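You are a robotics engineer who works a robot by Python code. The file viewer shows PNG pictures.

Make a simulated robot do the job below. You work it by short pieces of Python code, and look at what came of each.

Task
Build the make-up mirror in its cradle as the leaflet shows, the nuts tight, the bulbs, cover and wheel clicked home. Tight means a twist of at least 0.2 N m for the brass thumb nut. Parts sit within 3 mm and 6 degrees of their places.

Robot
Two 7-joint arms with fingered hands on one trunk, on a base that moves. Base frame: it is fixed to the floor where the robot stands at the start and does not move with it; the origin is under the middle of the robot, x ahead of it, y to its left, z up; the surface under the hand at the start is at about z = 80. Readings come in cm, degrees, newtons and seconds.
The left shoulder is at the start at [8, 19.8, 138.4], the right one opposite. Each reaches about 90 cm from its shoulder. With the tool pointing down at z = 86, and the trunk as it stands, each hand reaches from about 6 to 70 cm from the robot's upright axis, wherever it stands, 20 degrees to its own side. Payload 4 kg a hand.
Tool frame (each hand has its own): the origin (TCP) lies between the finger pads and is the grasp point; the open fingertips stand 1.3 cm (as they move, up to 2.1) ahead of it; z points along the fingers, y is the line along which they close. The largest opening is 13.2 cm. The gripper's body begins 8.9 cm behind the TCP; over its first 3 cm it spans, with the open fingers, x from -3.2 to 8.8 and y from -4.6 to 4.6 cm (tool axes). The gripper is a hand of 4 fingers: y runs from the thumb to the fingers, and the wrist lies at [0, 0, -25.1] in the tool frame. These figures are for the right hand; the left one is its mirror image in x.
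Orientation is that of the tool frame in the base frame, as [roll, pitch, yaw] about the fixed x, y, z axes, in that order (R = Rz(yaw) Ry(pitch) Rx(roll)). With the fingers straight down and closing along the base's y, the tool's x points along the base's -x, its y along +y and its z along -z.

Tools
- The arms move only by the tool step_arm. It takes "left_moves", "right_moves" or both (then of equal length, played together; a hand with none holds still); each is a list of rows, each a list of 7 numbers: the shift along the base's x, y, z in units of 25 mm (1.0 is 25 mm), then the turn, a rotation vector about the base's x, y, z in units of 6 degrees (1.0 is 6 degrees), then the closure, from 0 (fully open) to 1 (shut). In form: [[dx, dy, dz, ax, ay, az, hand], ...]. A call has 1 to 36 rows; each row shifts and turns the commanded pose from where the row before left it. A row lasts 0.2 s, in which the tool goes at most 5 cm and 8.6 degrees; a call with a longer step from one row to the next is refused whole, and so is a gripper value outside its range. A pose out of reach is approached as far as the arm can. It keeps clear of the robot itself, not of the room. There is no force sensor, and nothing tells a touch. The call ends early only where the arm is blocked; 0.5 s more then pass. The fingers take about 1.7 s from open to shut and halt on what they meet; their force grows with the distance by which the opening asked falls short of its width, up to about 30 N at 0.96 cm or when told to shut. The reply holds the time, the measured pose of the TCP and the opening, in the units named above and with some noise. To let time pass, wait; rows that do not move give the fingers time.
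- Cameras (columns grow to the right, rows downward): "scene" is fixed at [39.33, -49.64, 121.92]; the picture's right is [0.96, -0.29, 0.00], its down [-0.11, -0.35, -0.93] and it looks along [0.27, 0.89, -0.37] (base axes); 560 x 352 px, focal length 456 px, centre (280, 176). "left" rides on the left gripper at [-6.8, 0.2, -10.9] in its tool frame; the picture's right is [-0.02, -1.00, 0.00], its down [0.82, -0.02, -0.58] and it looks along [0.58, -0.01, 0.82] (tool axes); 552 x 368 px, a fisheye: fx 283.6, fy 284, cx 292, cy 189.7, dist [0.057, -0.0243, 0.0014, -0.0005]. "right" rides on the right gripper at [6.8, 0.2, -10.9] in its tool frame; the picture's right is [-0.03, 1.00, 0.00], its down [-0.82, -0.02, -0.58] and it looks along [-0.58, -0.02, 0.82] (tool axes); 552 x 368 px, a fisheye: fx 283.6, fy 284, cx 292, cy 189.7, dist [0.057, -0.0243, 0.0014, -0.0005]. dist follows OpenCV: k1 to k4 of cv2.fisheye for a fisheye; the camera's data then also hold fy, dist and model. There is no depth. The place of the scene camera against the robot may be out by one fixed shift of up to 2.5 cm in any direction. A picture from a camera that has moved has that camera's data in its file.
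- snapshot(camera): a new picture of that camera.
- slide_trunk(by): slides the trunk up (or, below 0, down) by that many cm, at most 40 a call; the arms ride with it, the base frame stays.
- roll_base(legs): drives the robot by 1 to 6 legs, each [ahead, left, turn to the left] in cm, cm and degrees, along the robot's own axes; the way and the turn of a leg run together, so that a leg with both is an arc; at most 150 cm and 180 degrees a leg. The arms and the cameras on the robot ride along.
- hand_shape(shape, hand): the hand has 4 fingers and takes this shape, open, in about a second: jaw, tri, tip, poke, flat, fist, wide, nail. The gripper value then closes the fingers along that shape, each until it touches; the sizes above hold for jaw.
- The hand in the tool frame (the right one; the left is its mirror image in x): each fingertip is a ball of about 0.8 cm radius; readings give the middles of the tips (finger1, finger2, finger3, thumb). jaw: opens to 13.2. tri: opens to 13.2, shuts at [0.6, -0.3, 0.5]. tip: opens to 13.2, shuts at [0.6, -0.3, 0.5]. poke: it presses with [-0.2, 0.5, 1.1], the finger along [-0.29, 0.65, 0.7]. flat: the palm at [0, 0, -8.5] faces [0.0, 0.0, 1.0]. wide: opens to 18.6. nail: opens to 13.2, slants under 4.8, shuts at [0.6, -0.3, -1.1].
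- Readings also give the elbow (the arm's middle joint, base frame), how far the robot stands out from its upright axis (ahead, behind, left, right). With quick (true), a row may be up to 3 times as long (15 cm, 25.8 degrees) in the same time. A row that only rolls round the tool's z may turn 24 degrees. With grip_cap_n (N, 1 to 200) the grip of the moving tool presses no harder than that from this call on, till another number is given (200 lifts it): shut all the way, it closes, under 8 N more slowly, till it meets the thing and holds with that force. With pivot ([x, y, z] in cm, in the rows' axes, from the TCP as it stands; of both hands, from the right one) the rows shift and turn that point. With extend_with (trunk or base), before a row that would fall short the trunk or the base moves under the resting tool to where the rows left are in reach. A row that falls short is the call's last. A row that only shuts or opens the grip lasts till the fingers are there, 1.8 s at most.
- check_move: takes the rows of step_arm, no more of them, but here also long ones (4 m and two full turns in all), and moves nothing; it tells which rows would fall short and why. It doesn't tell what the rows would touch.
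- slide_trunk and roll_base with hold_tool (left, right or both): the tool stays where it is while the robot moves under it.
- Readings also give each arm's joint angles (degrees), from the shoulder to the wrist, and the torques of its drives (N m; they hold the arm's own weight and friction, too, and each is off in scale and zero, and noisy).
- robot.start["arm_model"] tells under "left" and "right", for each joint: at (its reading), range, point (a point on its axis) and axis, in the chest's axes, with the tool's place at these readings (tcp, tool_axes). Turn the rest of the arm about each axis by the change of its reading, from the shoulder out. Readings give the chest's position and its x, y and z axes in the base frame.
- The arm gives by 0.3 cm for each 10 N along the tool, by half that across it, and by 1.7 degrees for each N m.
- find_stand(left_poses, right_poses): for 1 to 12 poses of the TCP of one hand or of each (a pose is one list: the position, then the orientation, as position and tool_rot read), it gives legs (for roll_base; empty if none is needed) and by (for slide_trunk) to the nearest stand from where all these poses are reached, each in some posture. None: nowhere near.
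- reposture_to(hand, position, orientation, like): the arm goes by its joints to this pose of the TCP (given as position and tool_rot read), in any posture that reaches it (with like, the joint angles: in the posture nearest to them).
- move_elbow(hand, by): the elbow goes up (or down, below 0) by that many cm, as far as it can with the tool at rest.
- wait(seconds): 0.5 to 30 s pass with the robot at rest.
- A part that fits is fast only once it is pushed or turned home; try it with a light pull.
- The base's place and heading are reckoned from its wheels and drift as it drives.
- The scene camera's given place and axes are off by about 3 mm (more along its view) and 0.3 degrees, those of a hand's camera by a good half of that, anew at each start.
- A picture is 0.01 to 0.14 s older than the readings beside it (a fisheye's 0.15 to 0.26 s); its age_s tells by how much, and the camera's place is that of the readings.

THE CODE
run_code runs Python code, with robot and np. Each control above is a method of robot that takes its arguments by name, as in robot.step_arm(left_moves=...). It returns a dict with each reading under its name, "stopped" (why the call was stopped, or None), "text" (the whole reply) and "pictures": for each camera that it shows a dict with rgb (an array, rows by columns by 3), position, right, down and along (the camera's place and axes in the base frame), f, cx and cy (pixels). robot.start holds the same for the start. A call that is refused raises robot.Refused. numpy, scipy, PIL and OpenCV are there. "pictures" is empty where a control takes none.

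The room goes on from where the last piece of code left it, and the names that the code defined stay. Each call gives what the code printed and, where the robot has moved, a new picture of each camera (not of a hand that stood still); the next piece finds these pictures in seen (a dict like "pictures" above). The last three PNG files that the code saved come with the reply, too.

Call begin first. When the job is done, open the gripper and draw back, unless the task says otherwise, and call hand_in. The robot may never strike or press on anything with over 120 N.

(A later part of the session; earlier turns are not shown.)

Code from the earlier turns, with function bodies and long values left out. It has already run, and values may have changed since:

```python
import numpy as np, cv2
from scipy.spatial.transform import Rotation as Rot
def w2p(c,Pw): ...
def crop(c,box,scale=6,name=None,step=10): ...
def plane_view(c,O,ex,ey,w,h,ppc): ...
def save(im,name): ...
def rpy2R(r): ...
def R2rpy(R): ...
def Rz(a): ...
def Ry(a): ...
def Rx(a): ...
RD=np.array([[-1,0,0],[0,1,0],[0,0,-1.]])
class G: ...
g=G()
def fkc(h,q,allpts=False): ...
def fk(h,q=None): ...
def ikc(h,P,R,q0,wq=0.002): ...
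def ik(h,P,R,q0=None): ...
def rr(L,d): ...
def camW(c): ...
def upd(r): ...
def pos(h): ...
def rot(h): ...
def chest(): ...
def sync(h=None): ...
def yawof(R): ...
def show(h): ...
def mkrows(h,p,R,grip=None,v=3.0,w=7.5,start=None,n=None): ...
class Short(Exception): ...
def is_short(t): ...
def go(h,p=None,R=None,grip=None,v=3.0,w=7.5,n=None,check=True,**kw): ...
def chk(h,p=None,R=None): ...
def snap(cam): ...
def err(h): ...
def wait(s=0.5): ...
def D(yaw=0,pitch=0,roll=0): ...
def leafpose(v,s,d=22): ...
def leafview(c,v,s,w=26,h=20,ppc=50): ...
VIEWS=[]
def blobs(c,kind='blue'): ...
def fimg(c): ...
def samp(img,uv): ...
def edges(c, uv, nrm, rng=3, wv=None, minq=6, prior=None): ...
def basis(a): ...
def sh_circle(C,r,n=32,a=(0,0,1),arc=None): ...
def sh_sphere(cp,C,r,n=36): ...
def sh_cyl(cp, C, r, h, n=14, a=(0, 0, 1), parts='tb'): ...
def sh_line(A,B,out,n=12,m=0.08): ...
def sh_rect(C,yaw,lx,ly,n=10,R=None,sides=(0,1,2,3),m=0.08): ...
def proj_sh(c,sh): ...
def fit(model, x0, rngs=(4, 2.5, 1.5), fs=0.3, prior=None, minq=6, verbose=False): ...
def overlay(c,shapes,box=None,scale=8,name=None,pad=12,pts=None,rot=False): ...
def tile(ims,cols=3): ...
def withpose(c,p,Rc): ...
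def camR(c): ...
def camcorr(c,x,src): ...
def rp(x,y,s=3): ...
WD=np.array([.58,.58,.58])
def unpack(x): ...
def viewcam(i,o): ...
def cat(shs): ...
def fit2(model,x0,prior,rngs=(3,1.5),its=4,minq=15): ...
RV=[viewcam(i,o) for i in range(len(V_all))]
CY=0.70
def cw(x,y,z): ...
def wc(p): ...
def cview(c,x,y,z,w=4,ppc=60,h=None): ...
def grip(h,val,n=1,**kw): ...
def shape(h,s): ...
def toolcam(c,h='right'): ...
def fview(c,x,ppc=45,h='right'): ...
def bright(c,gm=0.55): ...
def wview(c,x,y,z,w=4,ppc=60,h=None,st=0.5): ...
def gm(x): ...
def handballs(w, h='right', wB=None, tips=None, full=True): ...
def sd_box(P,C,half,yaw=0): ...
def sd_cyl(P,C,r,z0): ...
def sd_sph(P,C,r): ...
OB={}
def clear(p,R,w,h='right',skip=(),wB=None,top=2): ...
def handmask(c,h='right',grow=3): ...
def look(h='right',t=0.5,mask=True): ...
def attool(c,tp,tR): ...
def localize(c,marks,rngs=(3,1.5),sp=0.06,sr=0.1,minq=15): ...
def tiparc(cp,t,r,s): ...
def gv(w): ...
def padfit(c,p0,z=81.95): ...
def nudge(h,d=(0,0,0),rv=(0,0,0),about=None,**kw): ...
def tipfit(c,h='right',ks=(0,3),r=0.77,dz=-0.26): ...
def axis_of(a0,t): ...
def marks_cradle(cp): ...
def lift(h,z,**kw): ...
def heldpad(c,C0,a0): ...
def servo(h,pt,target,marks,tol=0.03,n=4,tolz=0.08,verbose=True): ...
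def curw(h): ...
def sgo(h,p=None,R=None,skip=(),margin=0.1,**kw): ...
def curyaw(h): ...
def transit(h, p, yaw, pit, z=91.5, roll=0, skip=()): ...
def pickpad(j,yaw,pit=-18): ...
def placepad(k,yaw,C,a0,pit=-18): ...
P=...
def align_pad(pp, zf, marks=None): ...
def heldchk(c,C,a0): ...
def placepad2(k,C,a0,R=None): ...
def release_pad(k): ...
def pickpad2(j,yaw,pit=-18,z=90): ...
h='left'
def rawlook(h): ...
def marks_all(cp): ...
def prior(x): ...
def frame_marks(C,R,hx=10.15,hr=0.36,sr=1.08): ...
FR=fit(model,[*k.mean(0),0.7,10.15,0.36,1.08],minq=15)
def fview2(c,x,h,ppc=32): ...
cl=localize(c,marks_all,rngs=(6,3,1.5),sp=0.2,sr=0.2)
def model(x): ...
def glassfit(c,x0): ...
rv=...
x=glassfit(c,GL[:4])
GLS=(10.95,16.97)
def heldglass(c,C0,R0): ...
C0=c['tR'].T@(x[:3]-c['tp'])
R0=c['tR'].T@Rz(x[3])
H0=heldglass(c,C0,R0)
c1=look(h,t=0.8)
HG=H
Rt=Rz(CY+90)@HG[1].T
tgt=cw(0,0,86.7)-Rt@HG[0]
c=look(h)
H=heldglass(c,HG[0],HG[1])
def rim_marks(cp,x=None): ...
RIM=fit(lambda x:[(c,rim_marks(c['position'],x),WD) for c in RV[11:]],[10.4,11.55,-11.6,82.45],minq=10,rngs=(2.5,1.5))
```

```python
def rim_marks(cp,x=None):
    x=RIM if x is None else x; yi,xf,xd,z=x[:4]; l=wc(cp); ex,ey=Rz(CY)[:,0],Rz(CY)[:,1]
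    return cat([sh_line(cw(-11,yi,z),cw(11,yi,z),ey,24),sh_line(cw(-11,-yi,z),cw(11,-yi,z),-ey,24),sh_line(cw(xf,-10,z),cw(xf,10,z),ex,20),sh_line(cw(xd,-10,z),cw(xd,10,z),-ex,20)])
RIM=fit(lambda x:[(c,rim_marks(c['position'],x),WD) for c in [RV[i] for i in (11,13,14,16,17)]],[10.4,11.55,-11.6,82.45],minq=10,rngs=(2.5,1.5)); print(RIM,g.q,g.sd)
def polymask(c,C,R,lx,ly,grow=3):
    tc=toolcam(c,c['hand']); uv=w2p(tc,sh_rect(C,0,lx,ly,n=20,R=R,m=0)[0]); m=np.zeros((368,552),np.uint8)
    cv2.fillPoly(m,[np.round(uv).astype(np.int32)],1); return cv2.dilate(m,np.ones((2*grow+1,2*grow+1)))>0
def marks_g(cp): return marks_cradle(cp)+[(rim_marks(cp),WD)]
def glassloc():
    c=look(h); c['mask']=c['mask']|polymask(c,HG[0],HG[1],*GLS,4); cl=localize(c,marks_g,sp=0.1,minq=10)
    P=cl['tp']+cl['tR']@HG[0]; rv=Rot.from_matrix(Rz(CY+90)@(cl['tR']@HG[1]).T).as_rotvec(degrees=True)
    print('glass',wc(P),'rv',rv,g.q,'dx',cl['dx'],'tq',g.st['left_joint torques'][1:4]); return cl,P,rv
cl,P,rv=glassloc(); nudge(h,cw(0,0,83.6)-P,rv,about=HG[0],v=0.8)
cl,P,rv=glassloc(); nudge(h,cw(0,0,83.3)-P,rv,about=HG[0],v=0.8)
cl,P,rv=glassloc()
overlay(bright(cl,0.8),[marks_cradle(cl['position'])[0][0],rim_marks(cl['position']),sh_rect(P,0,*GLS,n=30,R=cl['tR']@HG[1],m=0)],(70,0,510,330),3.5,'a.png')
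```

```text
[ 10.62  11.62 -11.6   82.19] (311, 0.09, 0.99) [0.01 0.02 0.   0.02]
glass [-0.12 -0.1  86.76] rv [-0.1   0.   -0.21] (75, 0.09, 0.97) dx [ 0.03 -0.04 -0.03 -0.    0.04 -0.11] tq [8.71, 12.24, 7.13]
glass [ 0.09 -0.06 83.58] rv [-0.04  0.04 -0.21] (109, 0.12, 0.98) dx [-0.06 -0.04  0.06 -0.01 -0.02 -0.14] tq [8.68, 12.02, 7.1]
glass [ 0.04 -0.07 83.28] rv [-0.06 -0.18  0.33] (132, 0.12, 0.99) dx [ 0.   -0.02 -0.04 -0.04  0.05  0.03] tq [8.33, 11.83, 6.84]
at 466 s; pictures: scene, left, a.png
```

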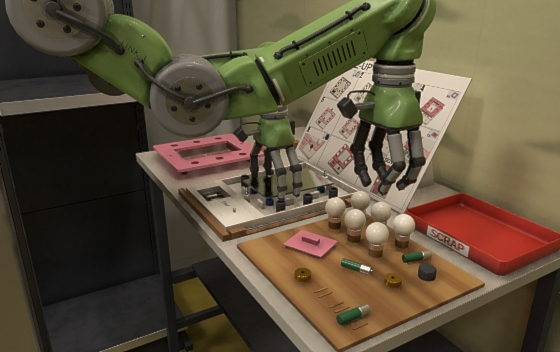

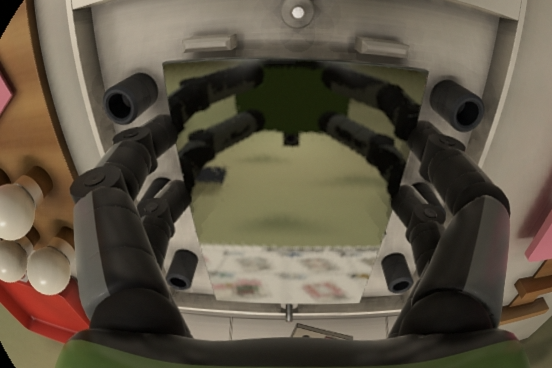

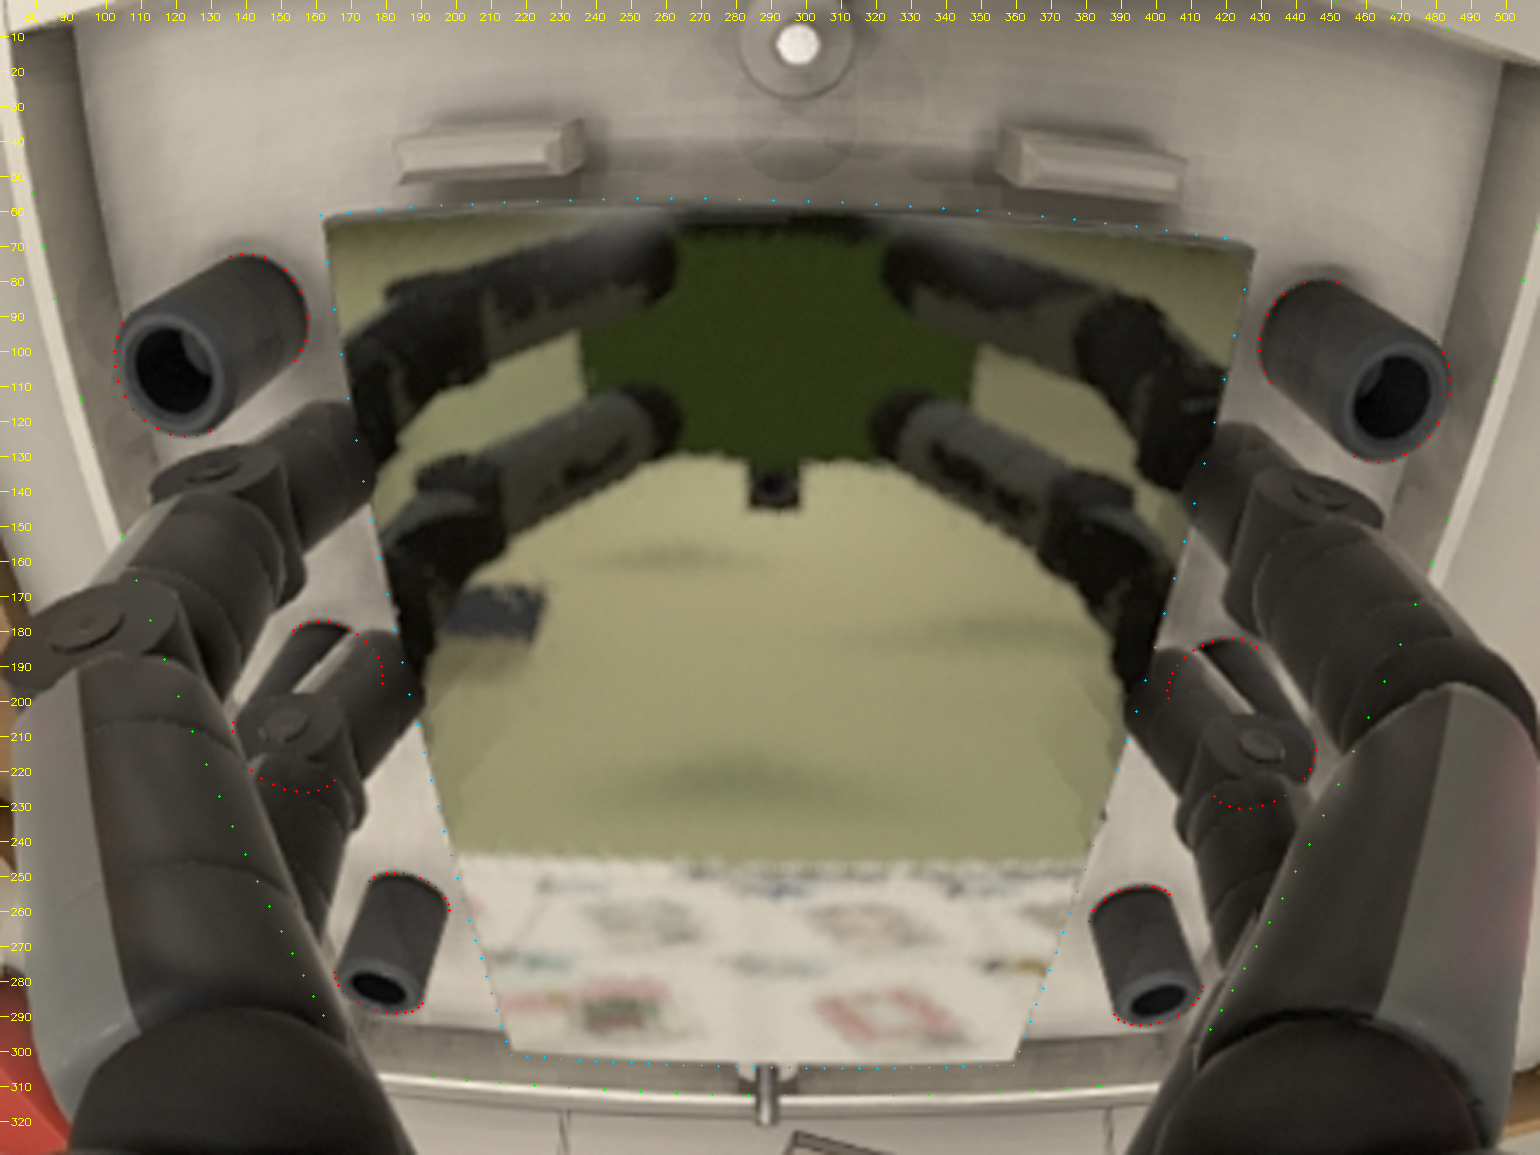

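```python
def heldglass2(c,C0,R0,free=False):
    tc=toolcam(c,'left'); tc['mask']=handmask(c,'left',3)
    def model(x):
        R=Rot.from_rotvec(x[3:6],degrees=True).as_matrix()@R0; L=(GLS[0]+x[6],GLS[1]+x[7])
        return [(tc,sh_rect(x[:3],0,*L,n=40,R=R,m=0.03),None)]
    x=fit2(model,np.r_[C0,0,0,0,0,0],lambda x:np.r_[x[3:6]/2,x[6]/0.002,x[7]/(0.3 if free else 0.002)],rngs=(3,2,1.5),minq=8)
    return x[:3],Rot.from_rotvec(x[3:6],degrees=True).as_matrix()@R0,x[3:]
for v in VIEWS[-9:]:
    H=heldglass2(v,HG[0],HG[1]); print(H[0],H[2],g.q,v['tips'][:,1])
H=heldglass2(cl,HG[0],HG[1],True); print(H[0],H[2],g.q)
H=heldglass2(cl,HG[0],HG[1]); tc=toolcam(cl,'left')
save(tile([overlay(bright(tc,0.8),[sh_rect(H[0],0,*GLS,n=120,R=H[1],m=0)],b,9) for b in [(150,45,220,95),(370,50,440,100),(195,270,265,320),(310,270,380,320)]],2),'a.png')
```

```text
[ 3.41 -0.05  0.18] [ 0.09  0.81  0.04 -0.    0.  ] (113, 0.12, 0.96) [ 5.81  6.01 -6.11 -6.06]
[ 3.41 -0.06  0.25] [-0.01 -0.01  0.02 -0.    0.  ] (114, 0.12, 0.96) [ 5.81  5.96 -6.11 -6.06]
[ 3.41 -0.06  0.24] [ 0.02 -0.01  0.01 -0.    0.  ] (113, 0.12, 0.96) [ 5.81  5.96 -6.11 -6.06]
[ 3.41 -0.06  0.24] [ 0.02 -0.02  0.01 -0.    0.  ] (115, 0.14, 0.96) [ 5.81  5.96 -6.11 -6.06]
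[ 3.51 -0.07  0.27] [-0.09 -0.62  0.05  0.   -0.  ] (131, 0.14, 0.93) [ 5.81  5.96 -6.11 -6.06]
[ 3.45 -0.07  0.29] [ 0.17 -0.56  0.09 -0.    0.  ] (128, 0.22, 0.77) [ 5.81  5.96 -6.11 -6.06]
[ 3.44 -0.07  0.29] [ 0.2  -0.53  0.09 -0.    0.  ] (124, 0.21, 0.82) [ 5.81  5.96 -6.11 -6.06]
[ 3.43 -0.08  0.29] [-0.03 -0.53  0.18  0.   -0.  ] (123, 0.17, 0.76) [ 5.81  5.96 -6.11 -6.06]
[ 3.42 -0.08  0.29] [-0.02 -0.5   0.13  0.   -0.  ] (126, 0.19, 0.77) [ 5.81  5.96 -6.11 -6.06]
[ 3.42 -0.08  0.29] [-0.02 -0.48  0.14  0.   -0.01] (125, 0.18, 0.77)
at 466 s; pictures: a.png
```

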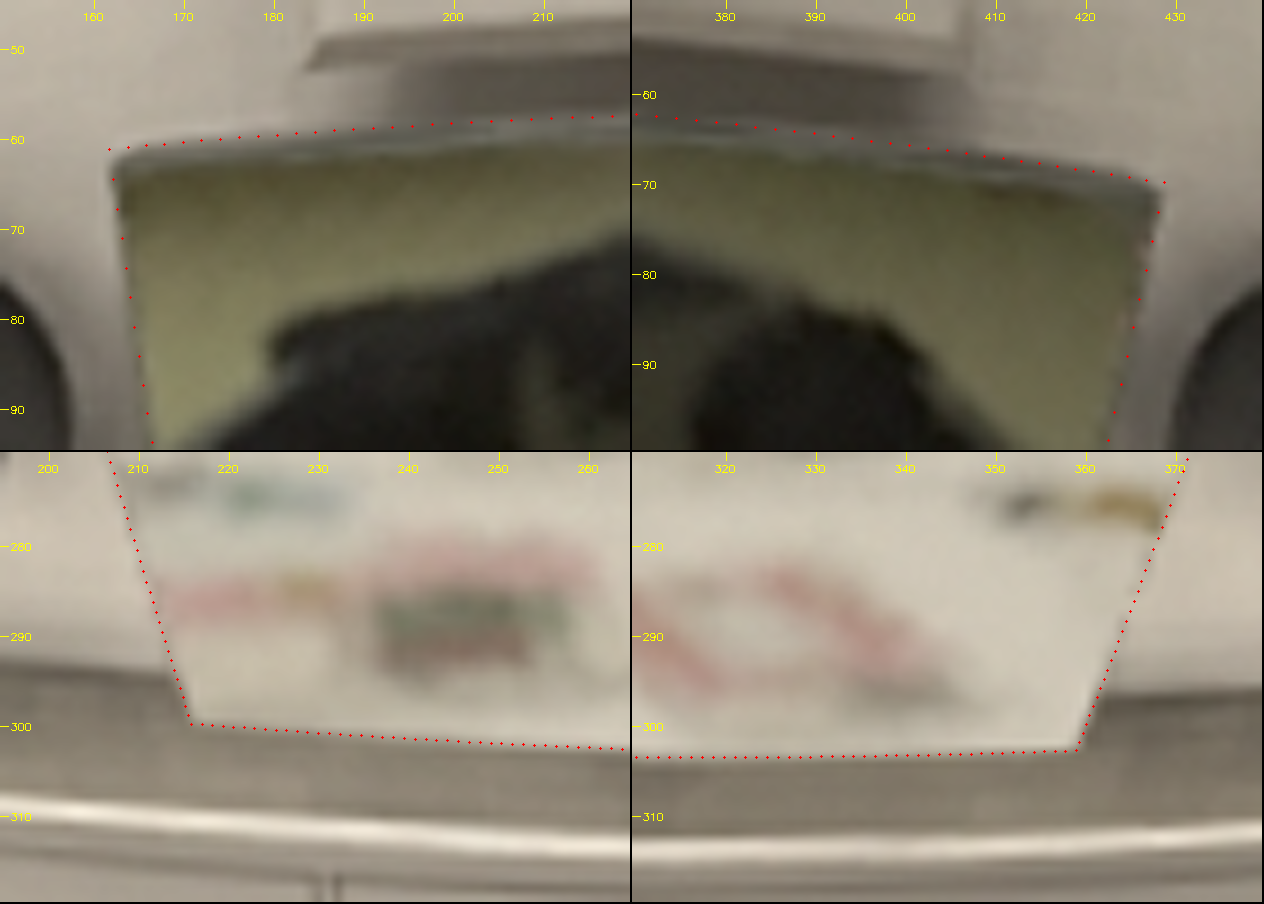

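```python
HG=(np.array([3.46,-0.08,0.29]),H[1],None)
for zt in (83.1,83.0,82.9):
    cl,P,rv=glassloc(); nudge(h,(cw(0,0,zt)-P)*[0.8,0.8,1],rv*0.7,about=HG[0],v=0.5)
for i in range(5):
    cl,P,rv=glassloc(); H=heldglass2(cl,HG[0],HG[1]); print('    inhand',H[0],H[2][:3],'lag',err(h)[0],cl['tips'][:,0])
    d=(cw(0,0,0)-P)*0.5; d[2]=-0.2
    if i==4 or abs(H[0][2]-0.29)>0.1: break
    nudge(h,d,rv*0.4,about=HG[0],v=0.3)
```

```text
glass [ 0.09 -0.05 83.24] rv [-0.03 -0.69  0.45] (134, 0.15, 0.99) dx [ 0.   -0.02 -0.03 -0.04  0.01  0.05] tq [8.47, 12.11, 7.26]
glass [-0.07  0.07 83.03] rv [ 0.14 -0.39 -0.09] (132, 0.14, 0.99) dx [ 0.05 -0.06 -0.1  -0.06  0.02 -0.  ] tq [8.69, 11.82, 7.14]
glass [ 0.04  0.01 83.06] rv [-0.05  0.13 -0.06] (129, 0.16, 0.99) dx [ 0.05 -0.03  0.05 -0.04  0.01 -0.05] tq [8.48, 11.82, 7.06]
glass [-0.04  0.06 82.91] rv [-0.07  0.11 -0.09] (133, 0.14, 0.98) dx [ 0.01 -0.01 -0.04 -0.04  0.04 -0.05] tq [8.63, 11.91, 7.01]
    inhand [ 3.46 -0.07  0.28] [-0.09 -0.19  0.21] lag [-0.02 -0.05  0.02] [-1.82  1.84  1.78 -1.78]
glass [-0.04  0.06 82.71] rv [-0.11  0.12 -0.08] (131, 0.14, 0.97) dx [ 0.06  0.02 -0.01  0.    0.07 -0.09] tq [8.3, 11.82, 6.78]
    inhand [ 3.47 -0.07  0.29] [-0.06 -0.19  0.12] lag [-0.11 -0.1   0.08] [-1.82  1.84  1.78 -1.78]
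glass [ 0.07 -0.   82.51] rv [-0.12  0.15 -0.06] (125, 0.15, 0.98) dx [ 0.05 -0.04  0.02 -0.07  0.06 -0.02] tq [7.83, 11.5, 6.83]
    inhand [ 3.49 -0.06  0.31] [-0.11 -0.15  0.25] lag [-0.01 -0.01 -0.03] [-1.82  1.84  1.78 -1.78]
glass [ 0.06  0.01 82.35] rv [ 0.25 -0.17  0.06] (129, 0.17, 0.99) dx [ 0.07 -0.14 -0.08 -0.04  0.06 -0.06] tq [6.41, 10.2, 5.77]
    inhand [ 3.5  -0.02  0.3 ] [1.08 0.17 0.32] lag [-0.02  0.04  0.19] [-1.82  1.84  1.78 -1.78]
glass [ 0.06 -0.03 82.09] rv [ 0.21 -0.13  0.02] (123, 0.16, 0.97) dx [ 0.11 -0.1  -0.   -0.04  0.03 -0.15] tq [5.85, 9.88, 5.52]
    inhand [ 3.49 -0.08  0.27] [-0.24 -0.04  0.18] lag [-0.07  0.05  0.03] [-1.82  1.84  1.78 -1.78]
at 474 s; pictures: scene, left
```

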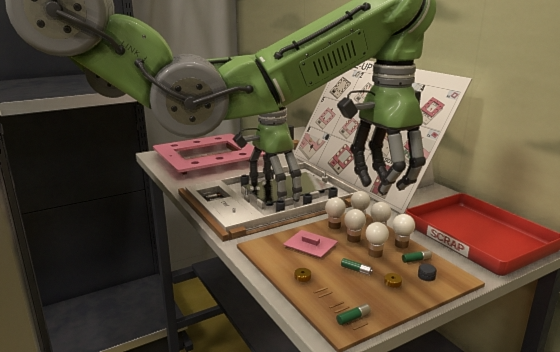

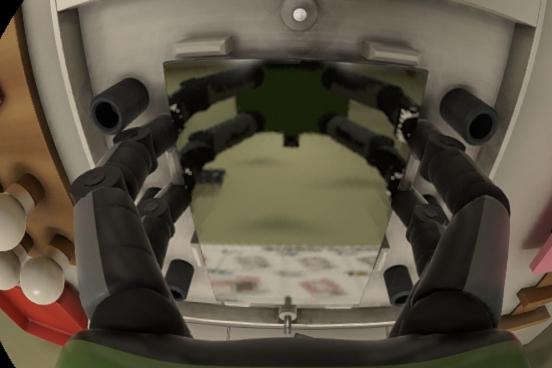

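```python
nudge(h,[0,0,-0.12]); cl,P,rv=glassloc()
grip(h,gv(11.7)); g.heldw[h]=0; wait(0.5); c=look(h); print(g.st['left_grip_width'],g.st['left_joint torques'])
nudge(h,[0,0,1.2],v=0.3); nudge(h,[0,0,3],v=1); grip(h,0.0); c=look(h)
cl=localize(c,marks_g,sp=0.1,minq=10)
def model(x): return [(cl,sh_rect(x[:3],0,*GLS,n=30,R=Rot.from_rotvec(x[3:],degrees=True).as_matrix()@Rz(CY+90)),None)]
x=fit2(model,np.r_[cw(0,0,82),0,0,0],lambda x:x[3:]/5,rngs=(2,1.5),minq=8); print(wc(x[:3]),x[3:],g.q)
save(cview(bright(cl,0.8),0,0,82.0,22,50,24),'a.png')
crop(snap('scene'),(200,150,380,240),8,'b.png')
```

```text
glass [ 0.09 -0.09 82.03] rv [ 0.19 -0.13  0.03] (121, 0.18, 0.98) dx [ 0.08 -0.05  0.02 -0.03  0.   -0.03] tq [5.73, 9.47, 5.77]
11.75 [0.21, 7.67, 11.18, 6.84, 0.06, 0.05, 0.17]
[-0.1  -0.   82.15] [ 0.05 -0.42 -0.02] (92, 0.22, 0.67)
at 481 s; pictures: scene, left, a.png, b.png
```

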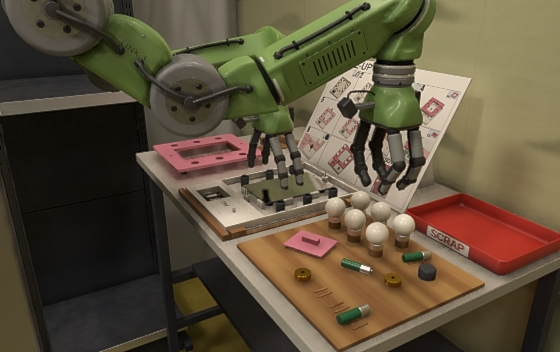

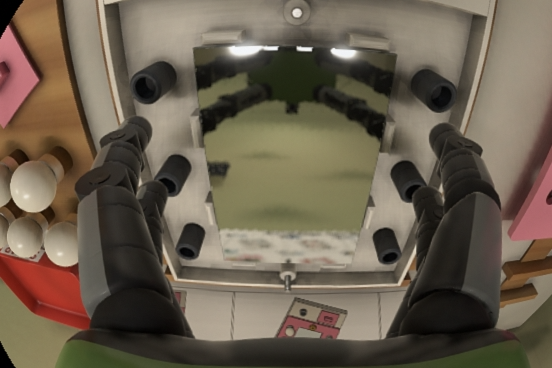

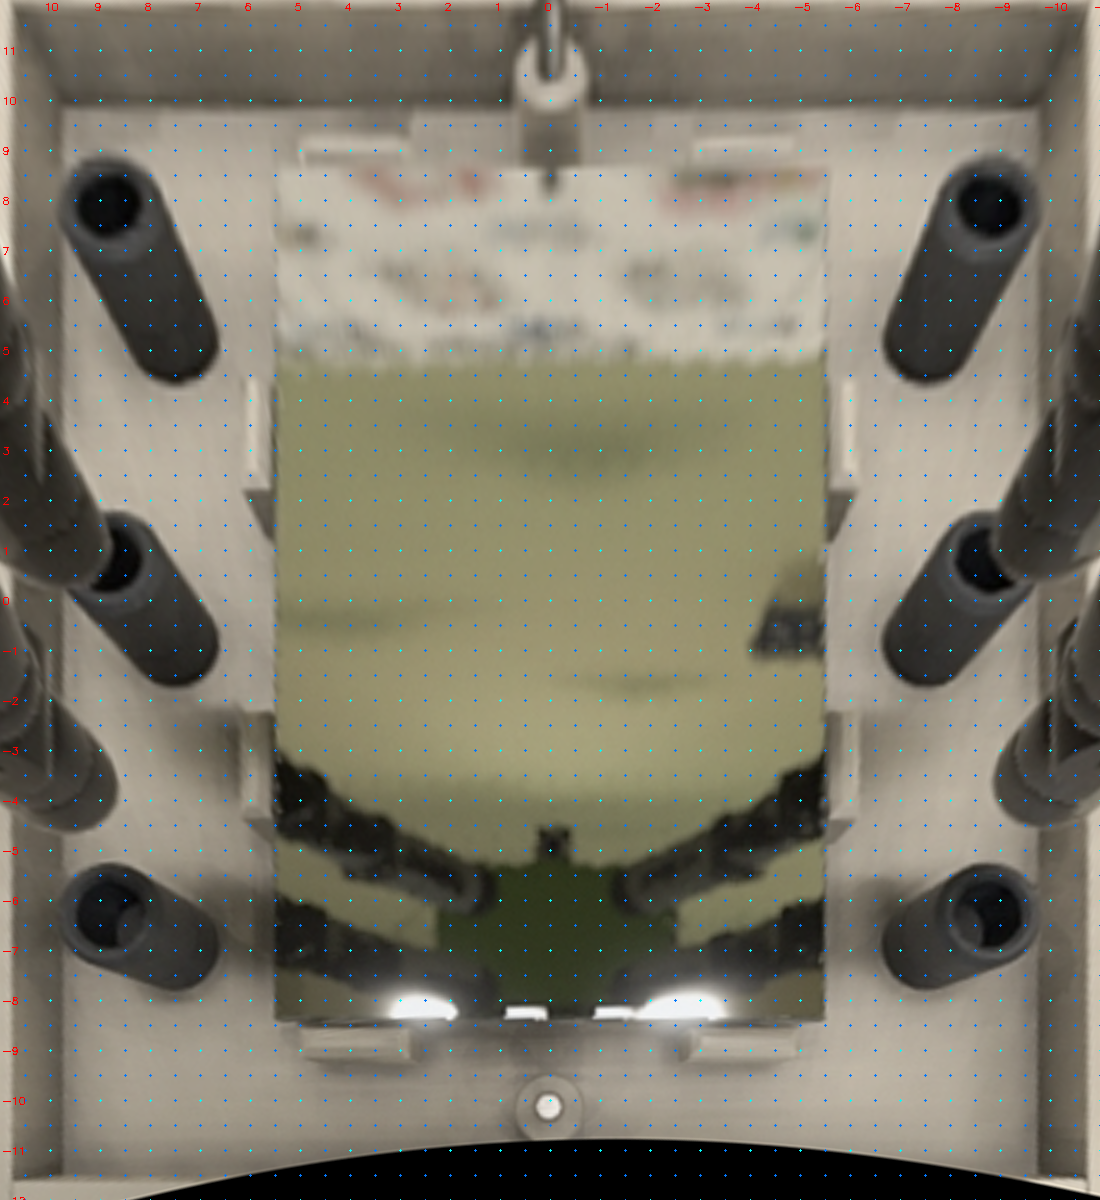

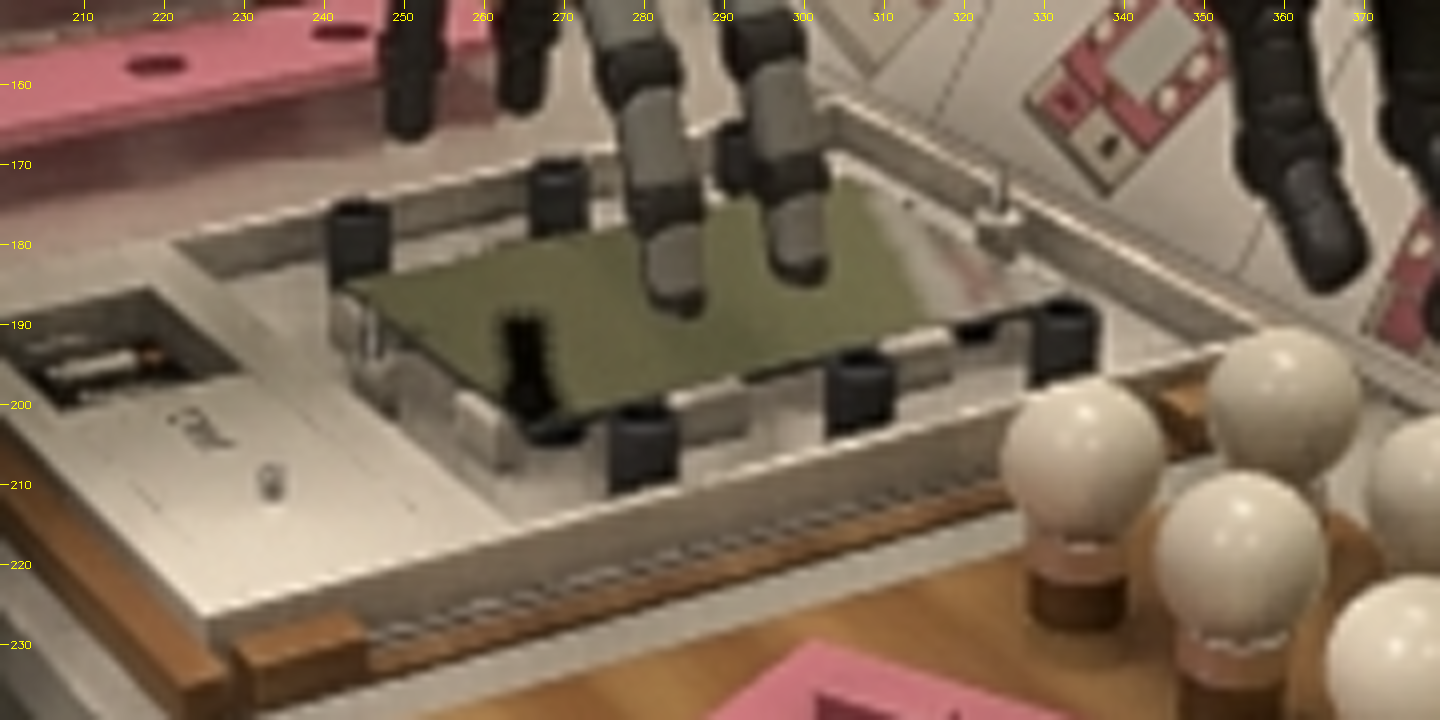

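```python
GW=[cl]
for p,R in [([76,23.7,88],D(-90)),([79,23.7,88],D(0)),([76,23.7,88],D(-90)),([80,23.7,88],D(-180))]:
    sgo(h,p,R); c=look(h); GW.append(localize(c,marks_g,sp=0.1,minq=10)); print(GW[-1]['dx'],g.q)
def model(x): return [(c,sh_rect(x[:3],0,x[6],x[7],n=30,R=Rot.from_rotvec(x[3:6],degrees=True).as_matrix()@Rz(CY+90)),None) for c in GW]
x=fit2(model,np.r_[cw(0.08,0,82.03),0,0,0,*GLS],lambda x:x[3:6]/5,rngs=(2,1.5),minq=8); print(wc(x[:3]),x[3:],g.q,g.sd)
save(tile([cview(bright(GW[i],0.8),0,0,82.03,15,42,21) for i in (1,2,4)],3),'a.png')
```

```text
[ 0.03 -0.08  0.04  0.03 -0.11  0.01] (151, 0.13, 0.99)
[ 0.14 -0.08  0.    0.01 -0.05 -0.04] (214, 0.11, 1.0)
[ 0.14 -0.11 -0.01  0.04 -0.09 -0.07] (154, 0.13, 0.99)
[ 0.05 -0.07 -0.06  0.01 -0.04 -0.09] (152, 0.09, 0.99)
[ 0.09 -0.01 82.07] [ 0.06  0.11 -0.11 10.98 16.97] (496, 0.22, 0.76) [0.   0.   0.01 0.08 0.04 0.03 0.01 0.01]
at 494 s; pictures: scene, left, a.png
```

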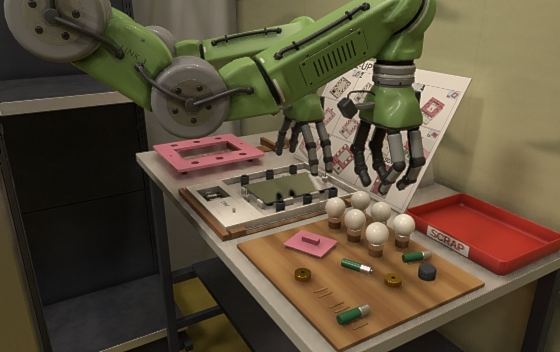

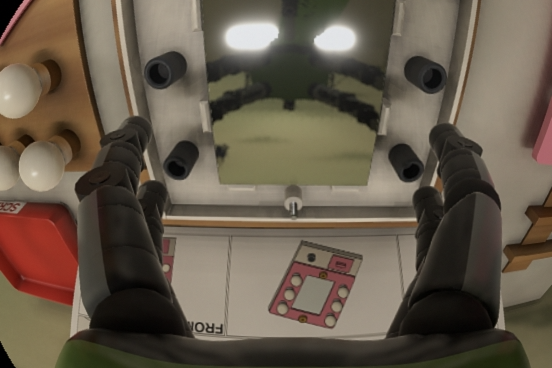

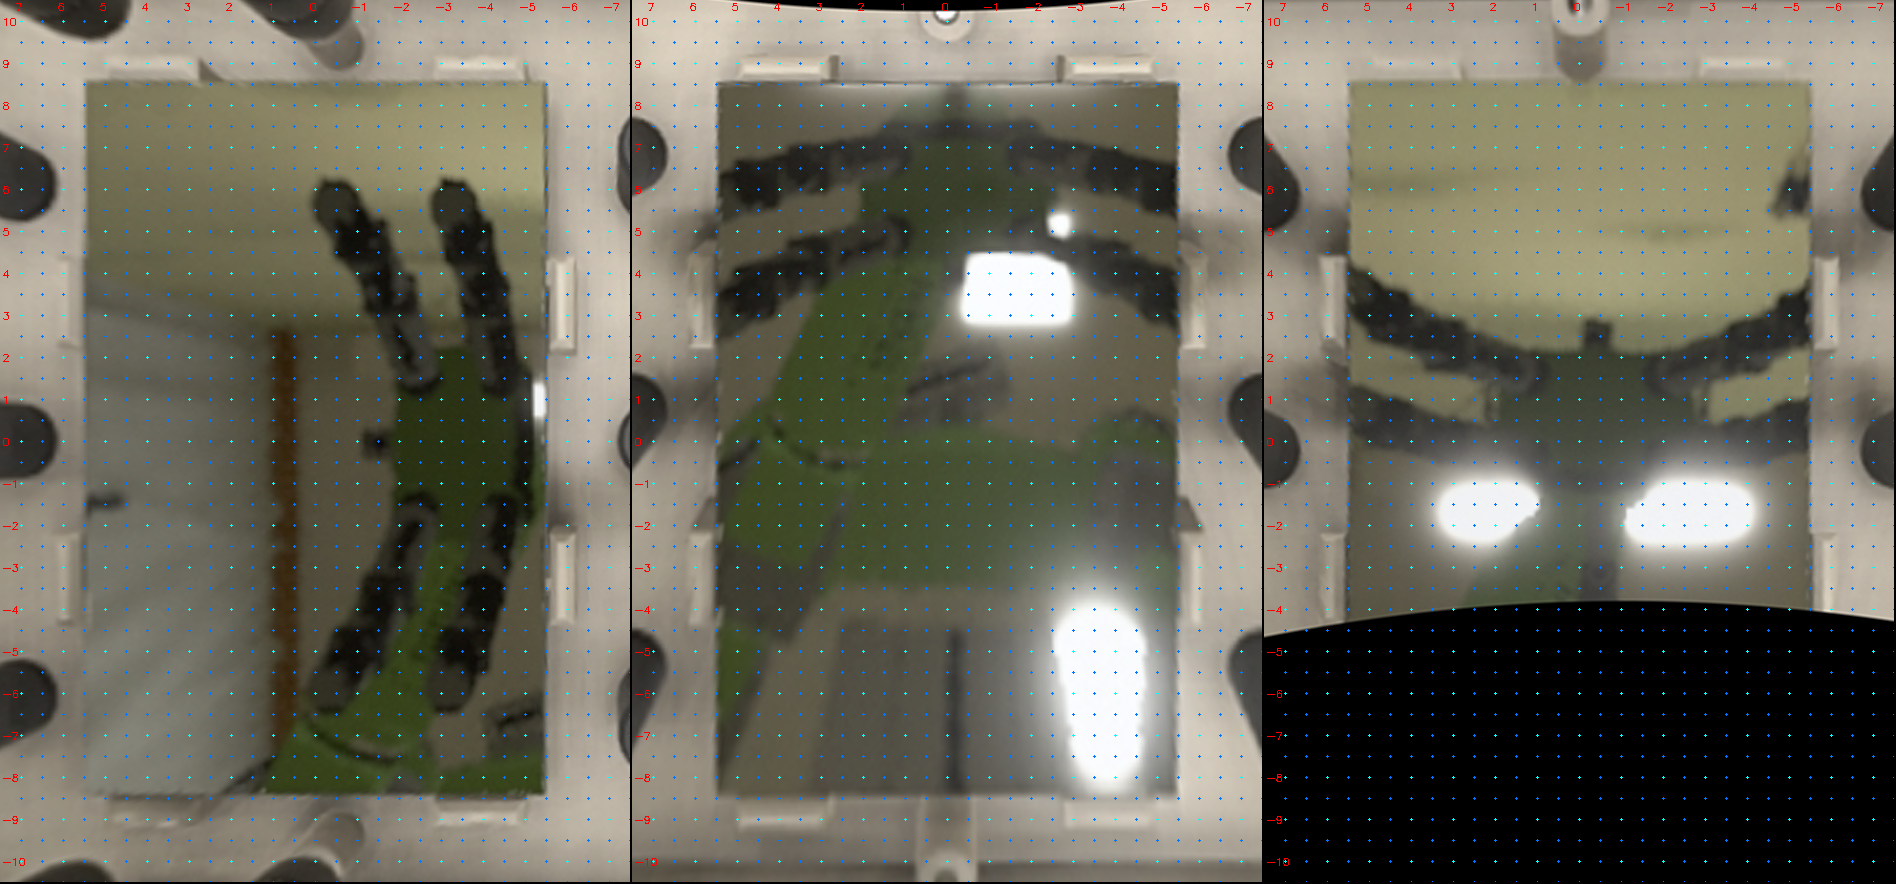

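```python
OB['glassp']=(sd_box,cw(0,0,81.5),np.array([8.5,5.5,0.57]),CY)
lift(h,92); FV=[]
for p,R in [([72,45,94],D(-180)),([68,55,90],D(-180)),([68,62.5,90],D(-180)),([68,62.5,86],D(-180+FR[3]))]:
    sgo(h,p,R); FV.append(look(h)); show(h)
WPK=np.array([1.,-0.6,-0.3]); 
def fshapes(C,R,G):
    hx,hr,sr,ox,oy,wx,wy=G; a=R[:,2]
    holes=cat([sh_circle(C+R@[sx*6.59,sy*8.2,0],sr,16,a) for sx in (-1,0,1) for sy in (-1,1)]+[sh_circle(C+R@[sx*hx,0,0],hr,10,a) for sx in (-1,1)])
    return holes,sh_rect(C,0,2*ox,2*oy,n=16,R=R),sh_rect(C,0,2*wx,2*wy,n=12,R=R)
def model(x):
    out=[]
    for i,c in enumerate(FV):
        v=x[11+3*i:14+3*i]; d=attool(c,c['rp']+v,c['rR']); a,b,w=fshapes(x[:3],Rz(x[3]),x[4:11])
        out+=[(d,a,np.array([1.,0,0])),(d,b,-WPK),(d,w,np.array([1.,0,0]))]
    return out
x=fit2(model,np.r_[FR[:4],10.17,0.35,1.07,12.05,10.95,7.95,4.93,np.zeros(3*len(FV))],lambda x:x[11:]/0.05*0.4,rngs=(4,2,1.5),minq=10); print(x,g.q)
FR2=x[:4]; FG=x[4:11]; xv=x
c=attool(FV[-1],FV[-1]['rp']+x[-3:],FV[-1]['rR'])
overlay(bright(c,0.8),list(fshapes(x[:3],Rz(x[3]),FG)),(0,0,552,330),3,'a.png')
c=attool(FV[0],FV[0]['rp']+x[11:14],FV[0]['rR'])
overlay(bright(c,0.8),list(fshapes(x[:3],Rz(x[3]),FG)),(250,0,552,200),5,'b.png')
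```

```text
left t 497.3 pos [71.94 45.08 94.23] rv [  -0.      0.16 -179.6 ] w 13.2 q [4.5, -33.2, 72.3, 72.2, 57.5, -144.9, -35.9] chest z 136.3
left t 499.2 pos [67.77 55.27 90.27] rv [  -0.16    0.16 -179.6 ] w 13.2 q [23.4, -32.9, 61.4, 79.8, 52.8, -138.6, -59.5] chest z 136.3
left t 501.5 pos [67.87 62.45 90.06] rv [  -0.16    0.16 -179.6 ] w 13.2 q [34.2, -23.8, 58.2, 73.9, 52.7, -138.4, -70.5] chest z 136.41
left t 503.0 pos [67.96 62.62 85.97] rv [  -0.16    0.15 -178.9 ] w 13.2 q [34.3, -22.1, 52.3, 72.1, 45.8, -128.2, -76.9] chest z 136.46
[68.92 54.72 82.99  0.73 10.2   0.36  1.06 12.02 11.    7.99  4.99 -0.    0.   -0.1   0.01 -0.05  0.03  0.04  0.07  0.01 -0.05 -0.03  0.07] (608, 0.1, 0.98)
at 503 s; pictures: scene, left, a.png, b.png
```

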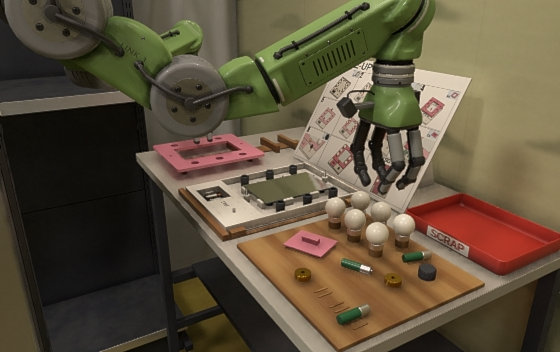

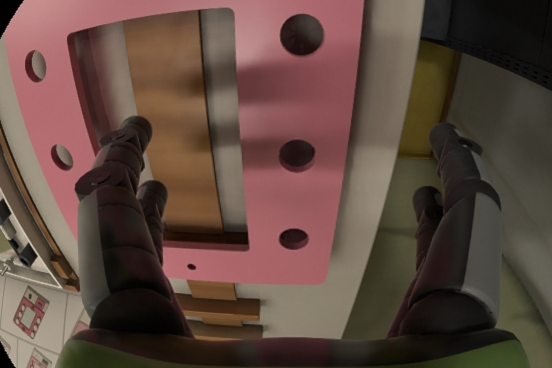

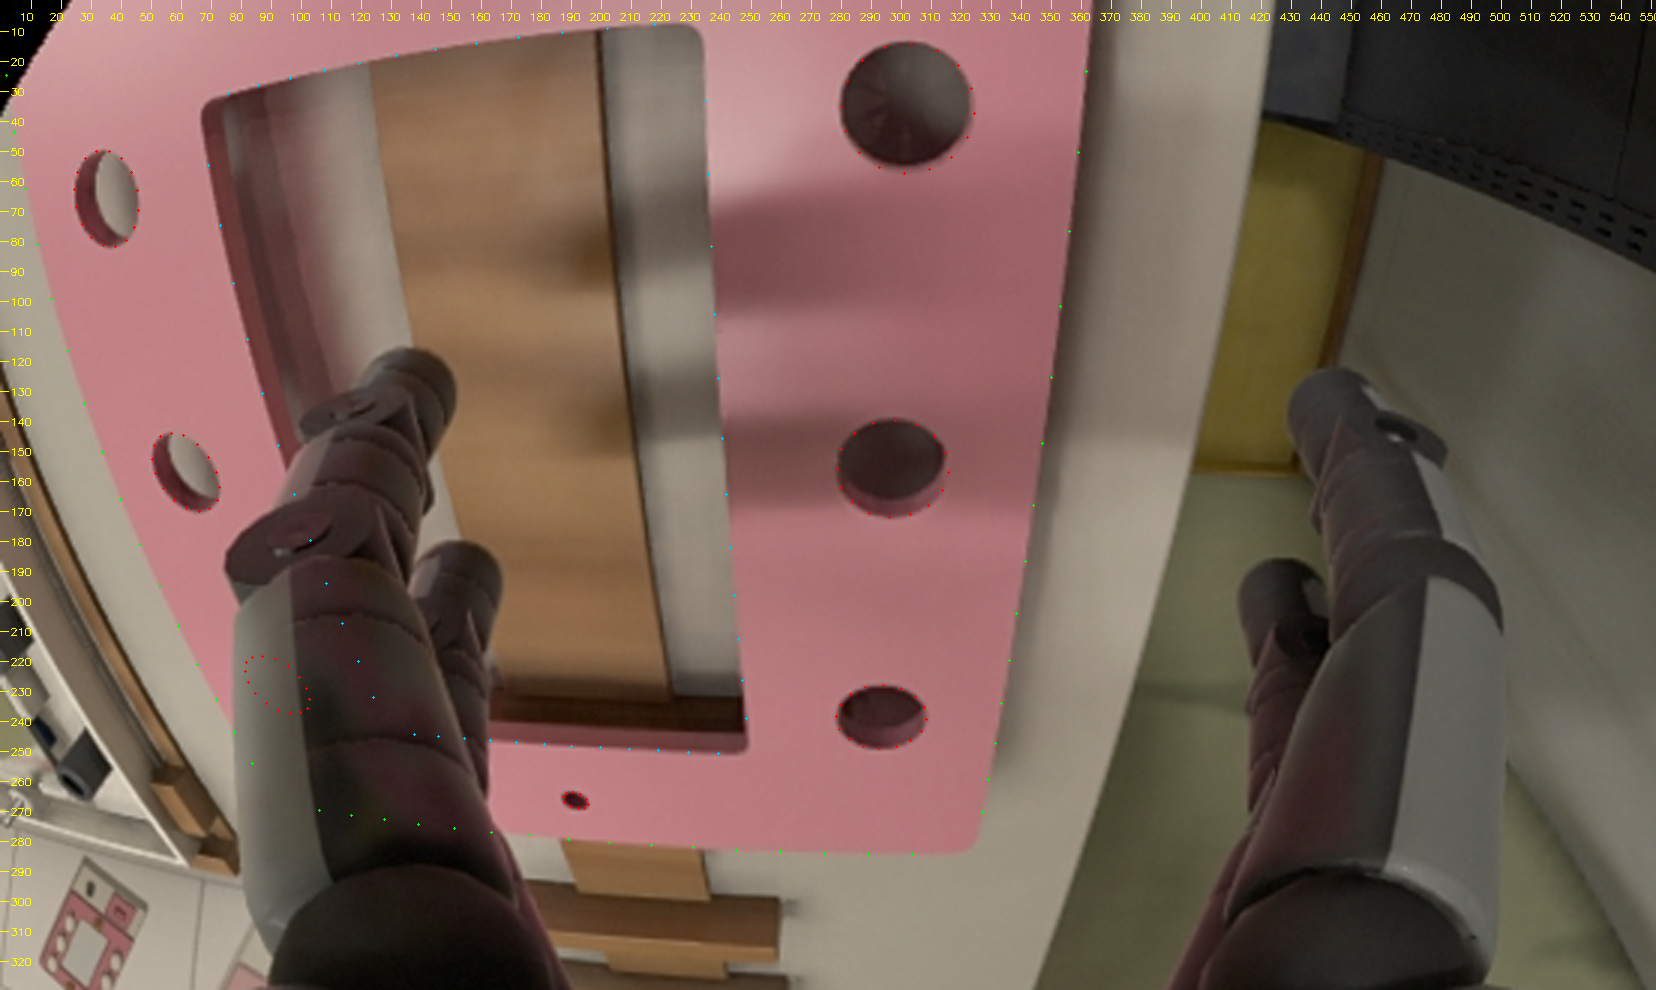

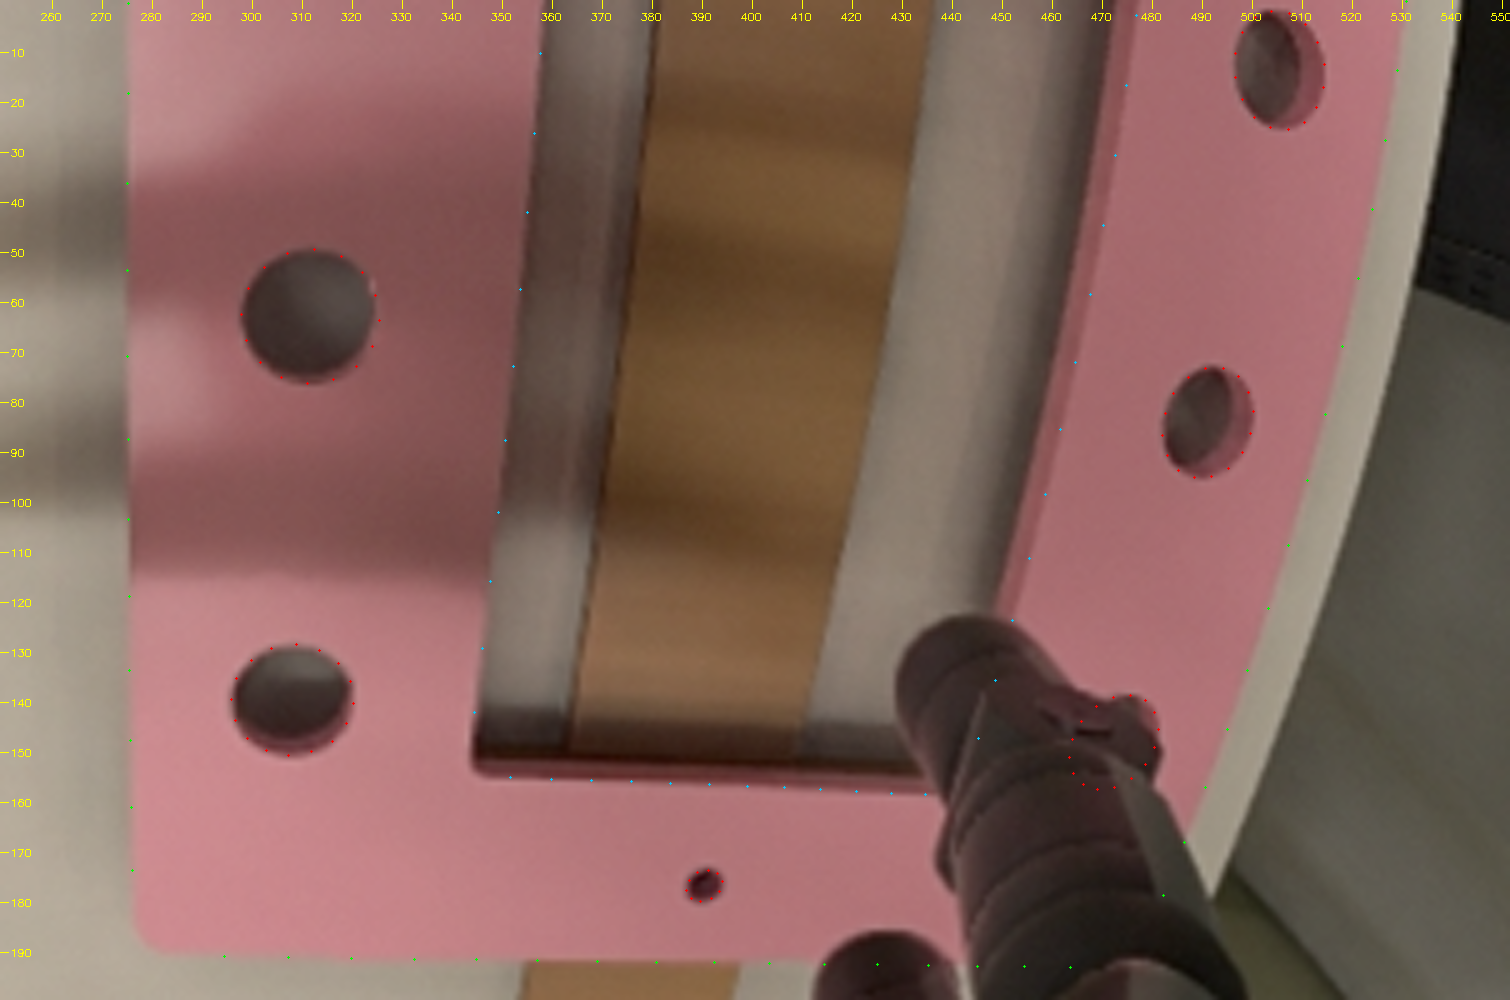

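```python
c=attool(FV[-1],FV[-1]['rp']+xv[-3:],FV[-1]['rR']); Rf=Rz(FR2[3])
t=fit(lambda x:[(c,sh_rect(FR2[:3]-[0,0,x[0]],0,16,10,n=20,R=Rf,sides=(0,)),np.array([1.,0,0]))],[0.6],rngs=(2,1.5)); print('thickness',t,g.q)
def heldframe(c,C0,R0,rngs=(4,2,1.5)):
    tc=toolcam(c,'left')
    def model(x):
        a,b,w=fshapes(x[:3],Rot.from_rotvec(x[3:],degrees=True).as_matrix()@R0,FG)
        return [(tc,a,WPK*[1,.5,.5]),(tc,b,-WPK),(tc,w,WPK*[1,.5,.5])]
    x=fit2(model,np.r_[C0,0,0,0],lambda x:x[3:]/10,rngs=rngs,minq=8)
    return x[:3],Rot.from_rotvec(x[3:],degrees=True).as_matrix()@R0,x[3:]
grip(h,gv(7.6)); Rp=D(-180+FR2[3]); OB.pop('frame')
for zt in (84.2,83.22,83.22,83.22):
    c=look(h); H=heldframe(c,c['tR'].T@(FR2[:3]-c['tp']),c['tR'].T@Rf)
    Cw=c['tp']+c['tR']@H[0]; Rw=c['tR']@H[1]; tgt=Cw+Rw@[0,8.0,zt-82.99]; d=tgt-c['tp']; rv=Rot.from_matrix(Rw@Rz(-180)@RD@c['tR'].T).as_rotvec(degrees=True)
    print(H[0],g.q,d,rv)
    if np.abs(d).max()<0.07: break
    nudge(h,d,rv*0.7,v=0.8)
C0,R0=H[0],H[1]
grip(h,1.0,grip_cap_n=30); g.heldw[h]=6; c=look(h,t=0.8); H=heldframe(c,C0,R0); print(H[0],H[2],g.q,g.st['left_grip_width'],g.st['left_fingertips'])
for i in range(4):
    if i<3: nudge(h,[0,0,0.3],v=0.3)
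    c=look(h,t=0.5 if i<3 else 3); H=heldframe(c,H[0],H[1],rngs=(7,4,2,1.5)); Rw=c['tR']@H[1]
    print(H[0],'world tilt',Rot.from_matrix(Rw@Rf.T).as_rotvec(degrees=True),c['tp']+c['tR']@H[0],g.q,g.st['left_joint torques'][1:])
overlay(bright(toolcam(c,'left'),0.8),list(fshapes(H[0],H[1],FG)),(0,0,552,330),2.5,'a.png')
```

```text
thickness [0.71] (14, 0.06, 1.0)
[0.87 7.81 3.03] (150, 0.09, 0.99) [ 0.89  0.2  -1.82] [ 0.05 -0.19 -0.21]
[-0.08  7.9   1.27] (135, 0.1, 0.97) [-0.06  0.1  -1.04] [ 0.   -0.23 -0.2 ]
[-0.02  8.04  0.14] (124, 0.12, 0.97) [ 0.01 -0.04  0.09] [ 0.   -0.21 -0.22]
[0.01 7.93 0.24] (125, 0.1, 0.98) [-0.02  0.07  0.03] [0.25 0.17 0.27]
[0.03 7.98 0.18] [ 0.16  0.04 -0.04] (115, 0.11, 0.98) 5.36 [[-1.83, 3.55, 0.52], [1.82, 3.41, 0.53], [1.8, -3.49, 0.43], [-1.76, -3.43, 0.5]]
[0.03 7.99 0.24] world tilt [ 0.92 -0.37  0.07] [69.01 54.79 83.18] (117, 0.11, 0.98) [7.31, 11.52, 7.11, -0.05, 0.0, 0.17]
[0.03 7.99 0.24] world tilt [ 0.9  -0.33  0.06] [69.02 54.74 83.49] (117, 0.12, 0.97) [7.11, 11.61, 7.15, -0.06, -0.04, 0.16]
[0.03 7.99 0.24] world tilt [ 0.88 -0.32  0.08] [69.03 54.6  83.82] (116, 0.11, 0.98) [7.57, 11.62, 6.9, -0.02, -0.02, 0.18]
[0.03 7.99 0.24] world tilt [ 0.88 -0.32  0.09] [69.03 54.6  83.82] (116, 0.11, 0.98) [7.35, 11.49, 7.07, 0.0, -0.04, 0.13]
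at 518 s; pictures: scene, left, a.png
```

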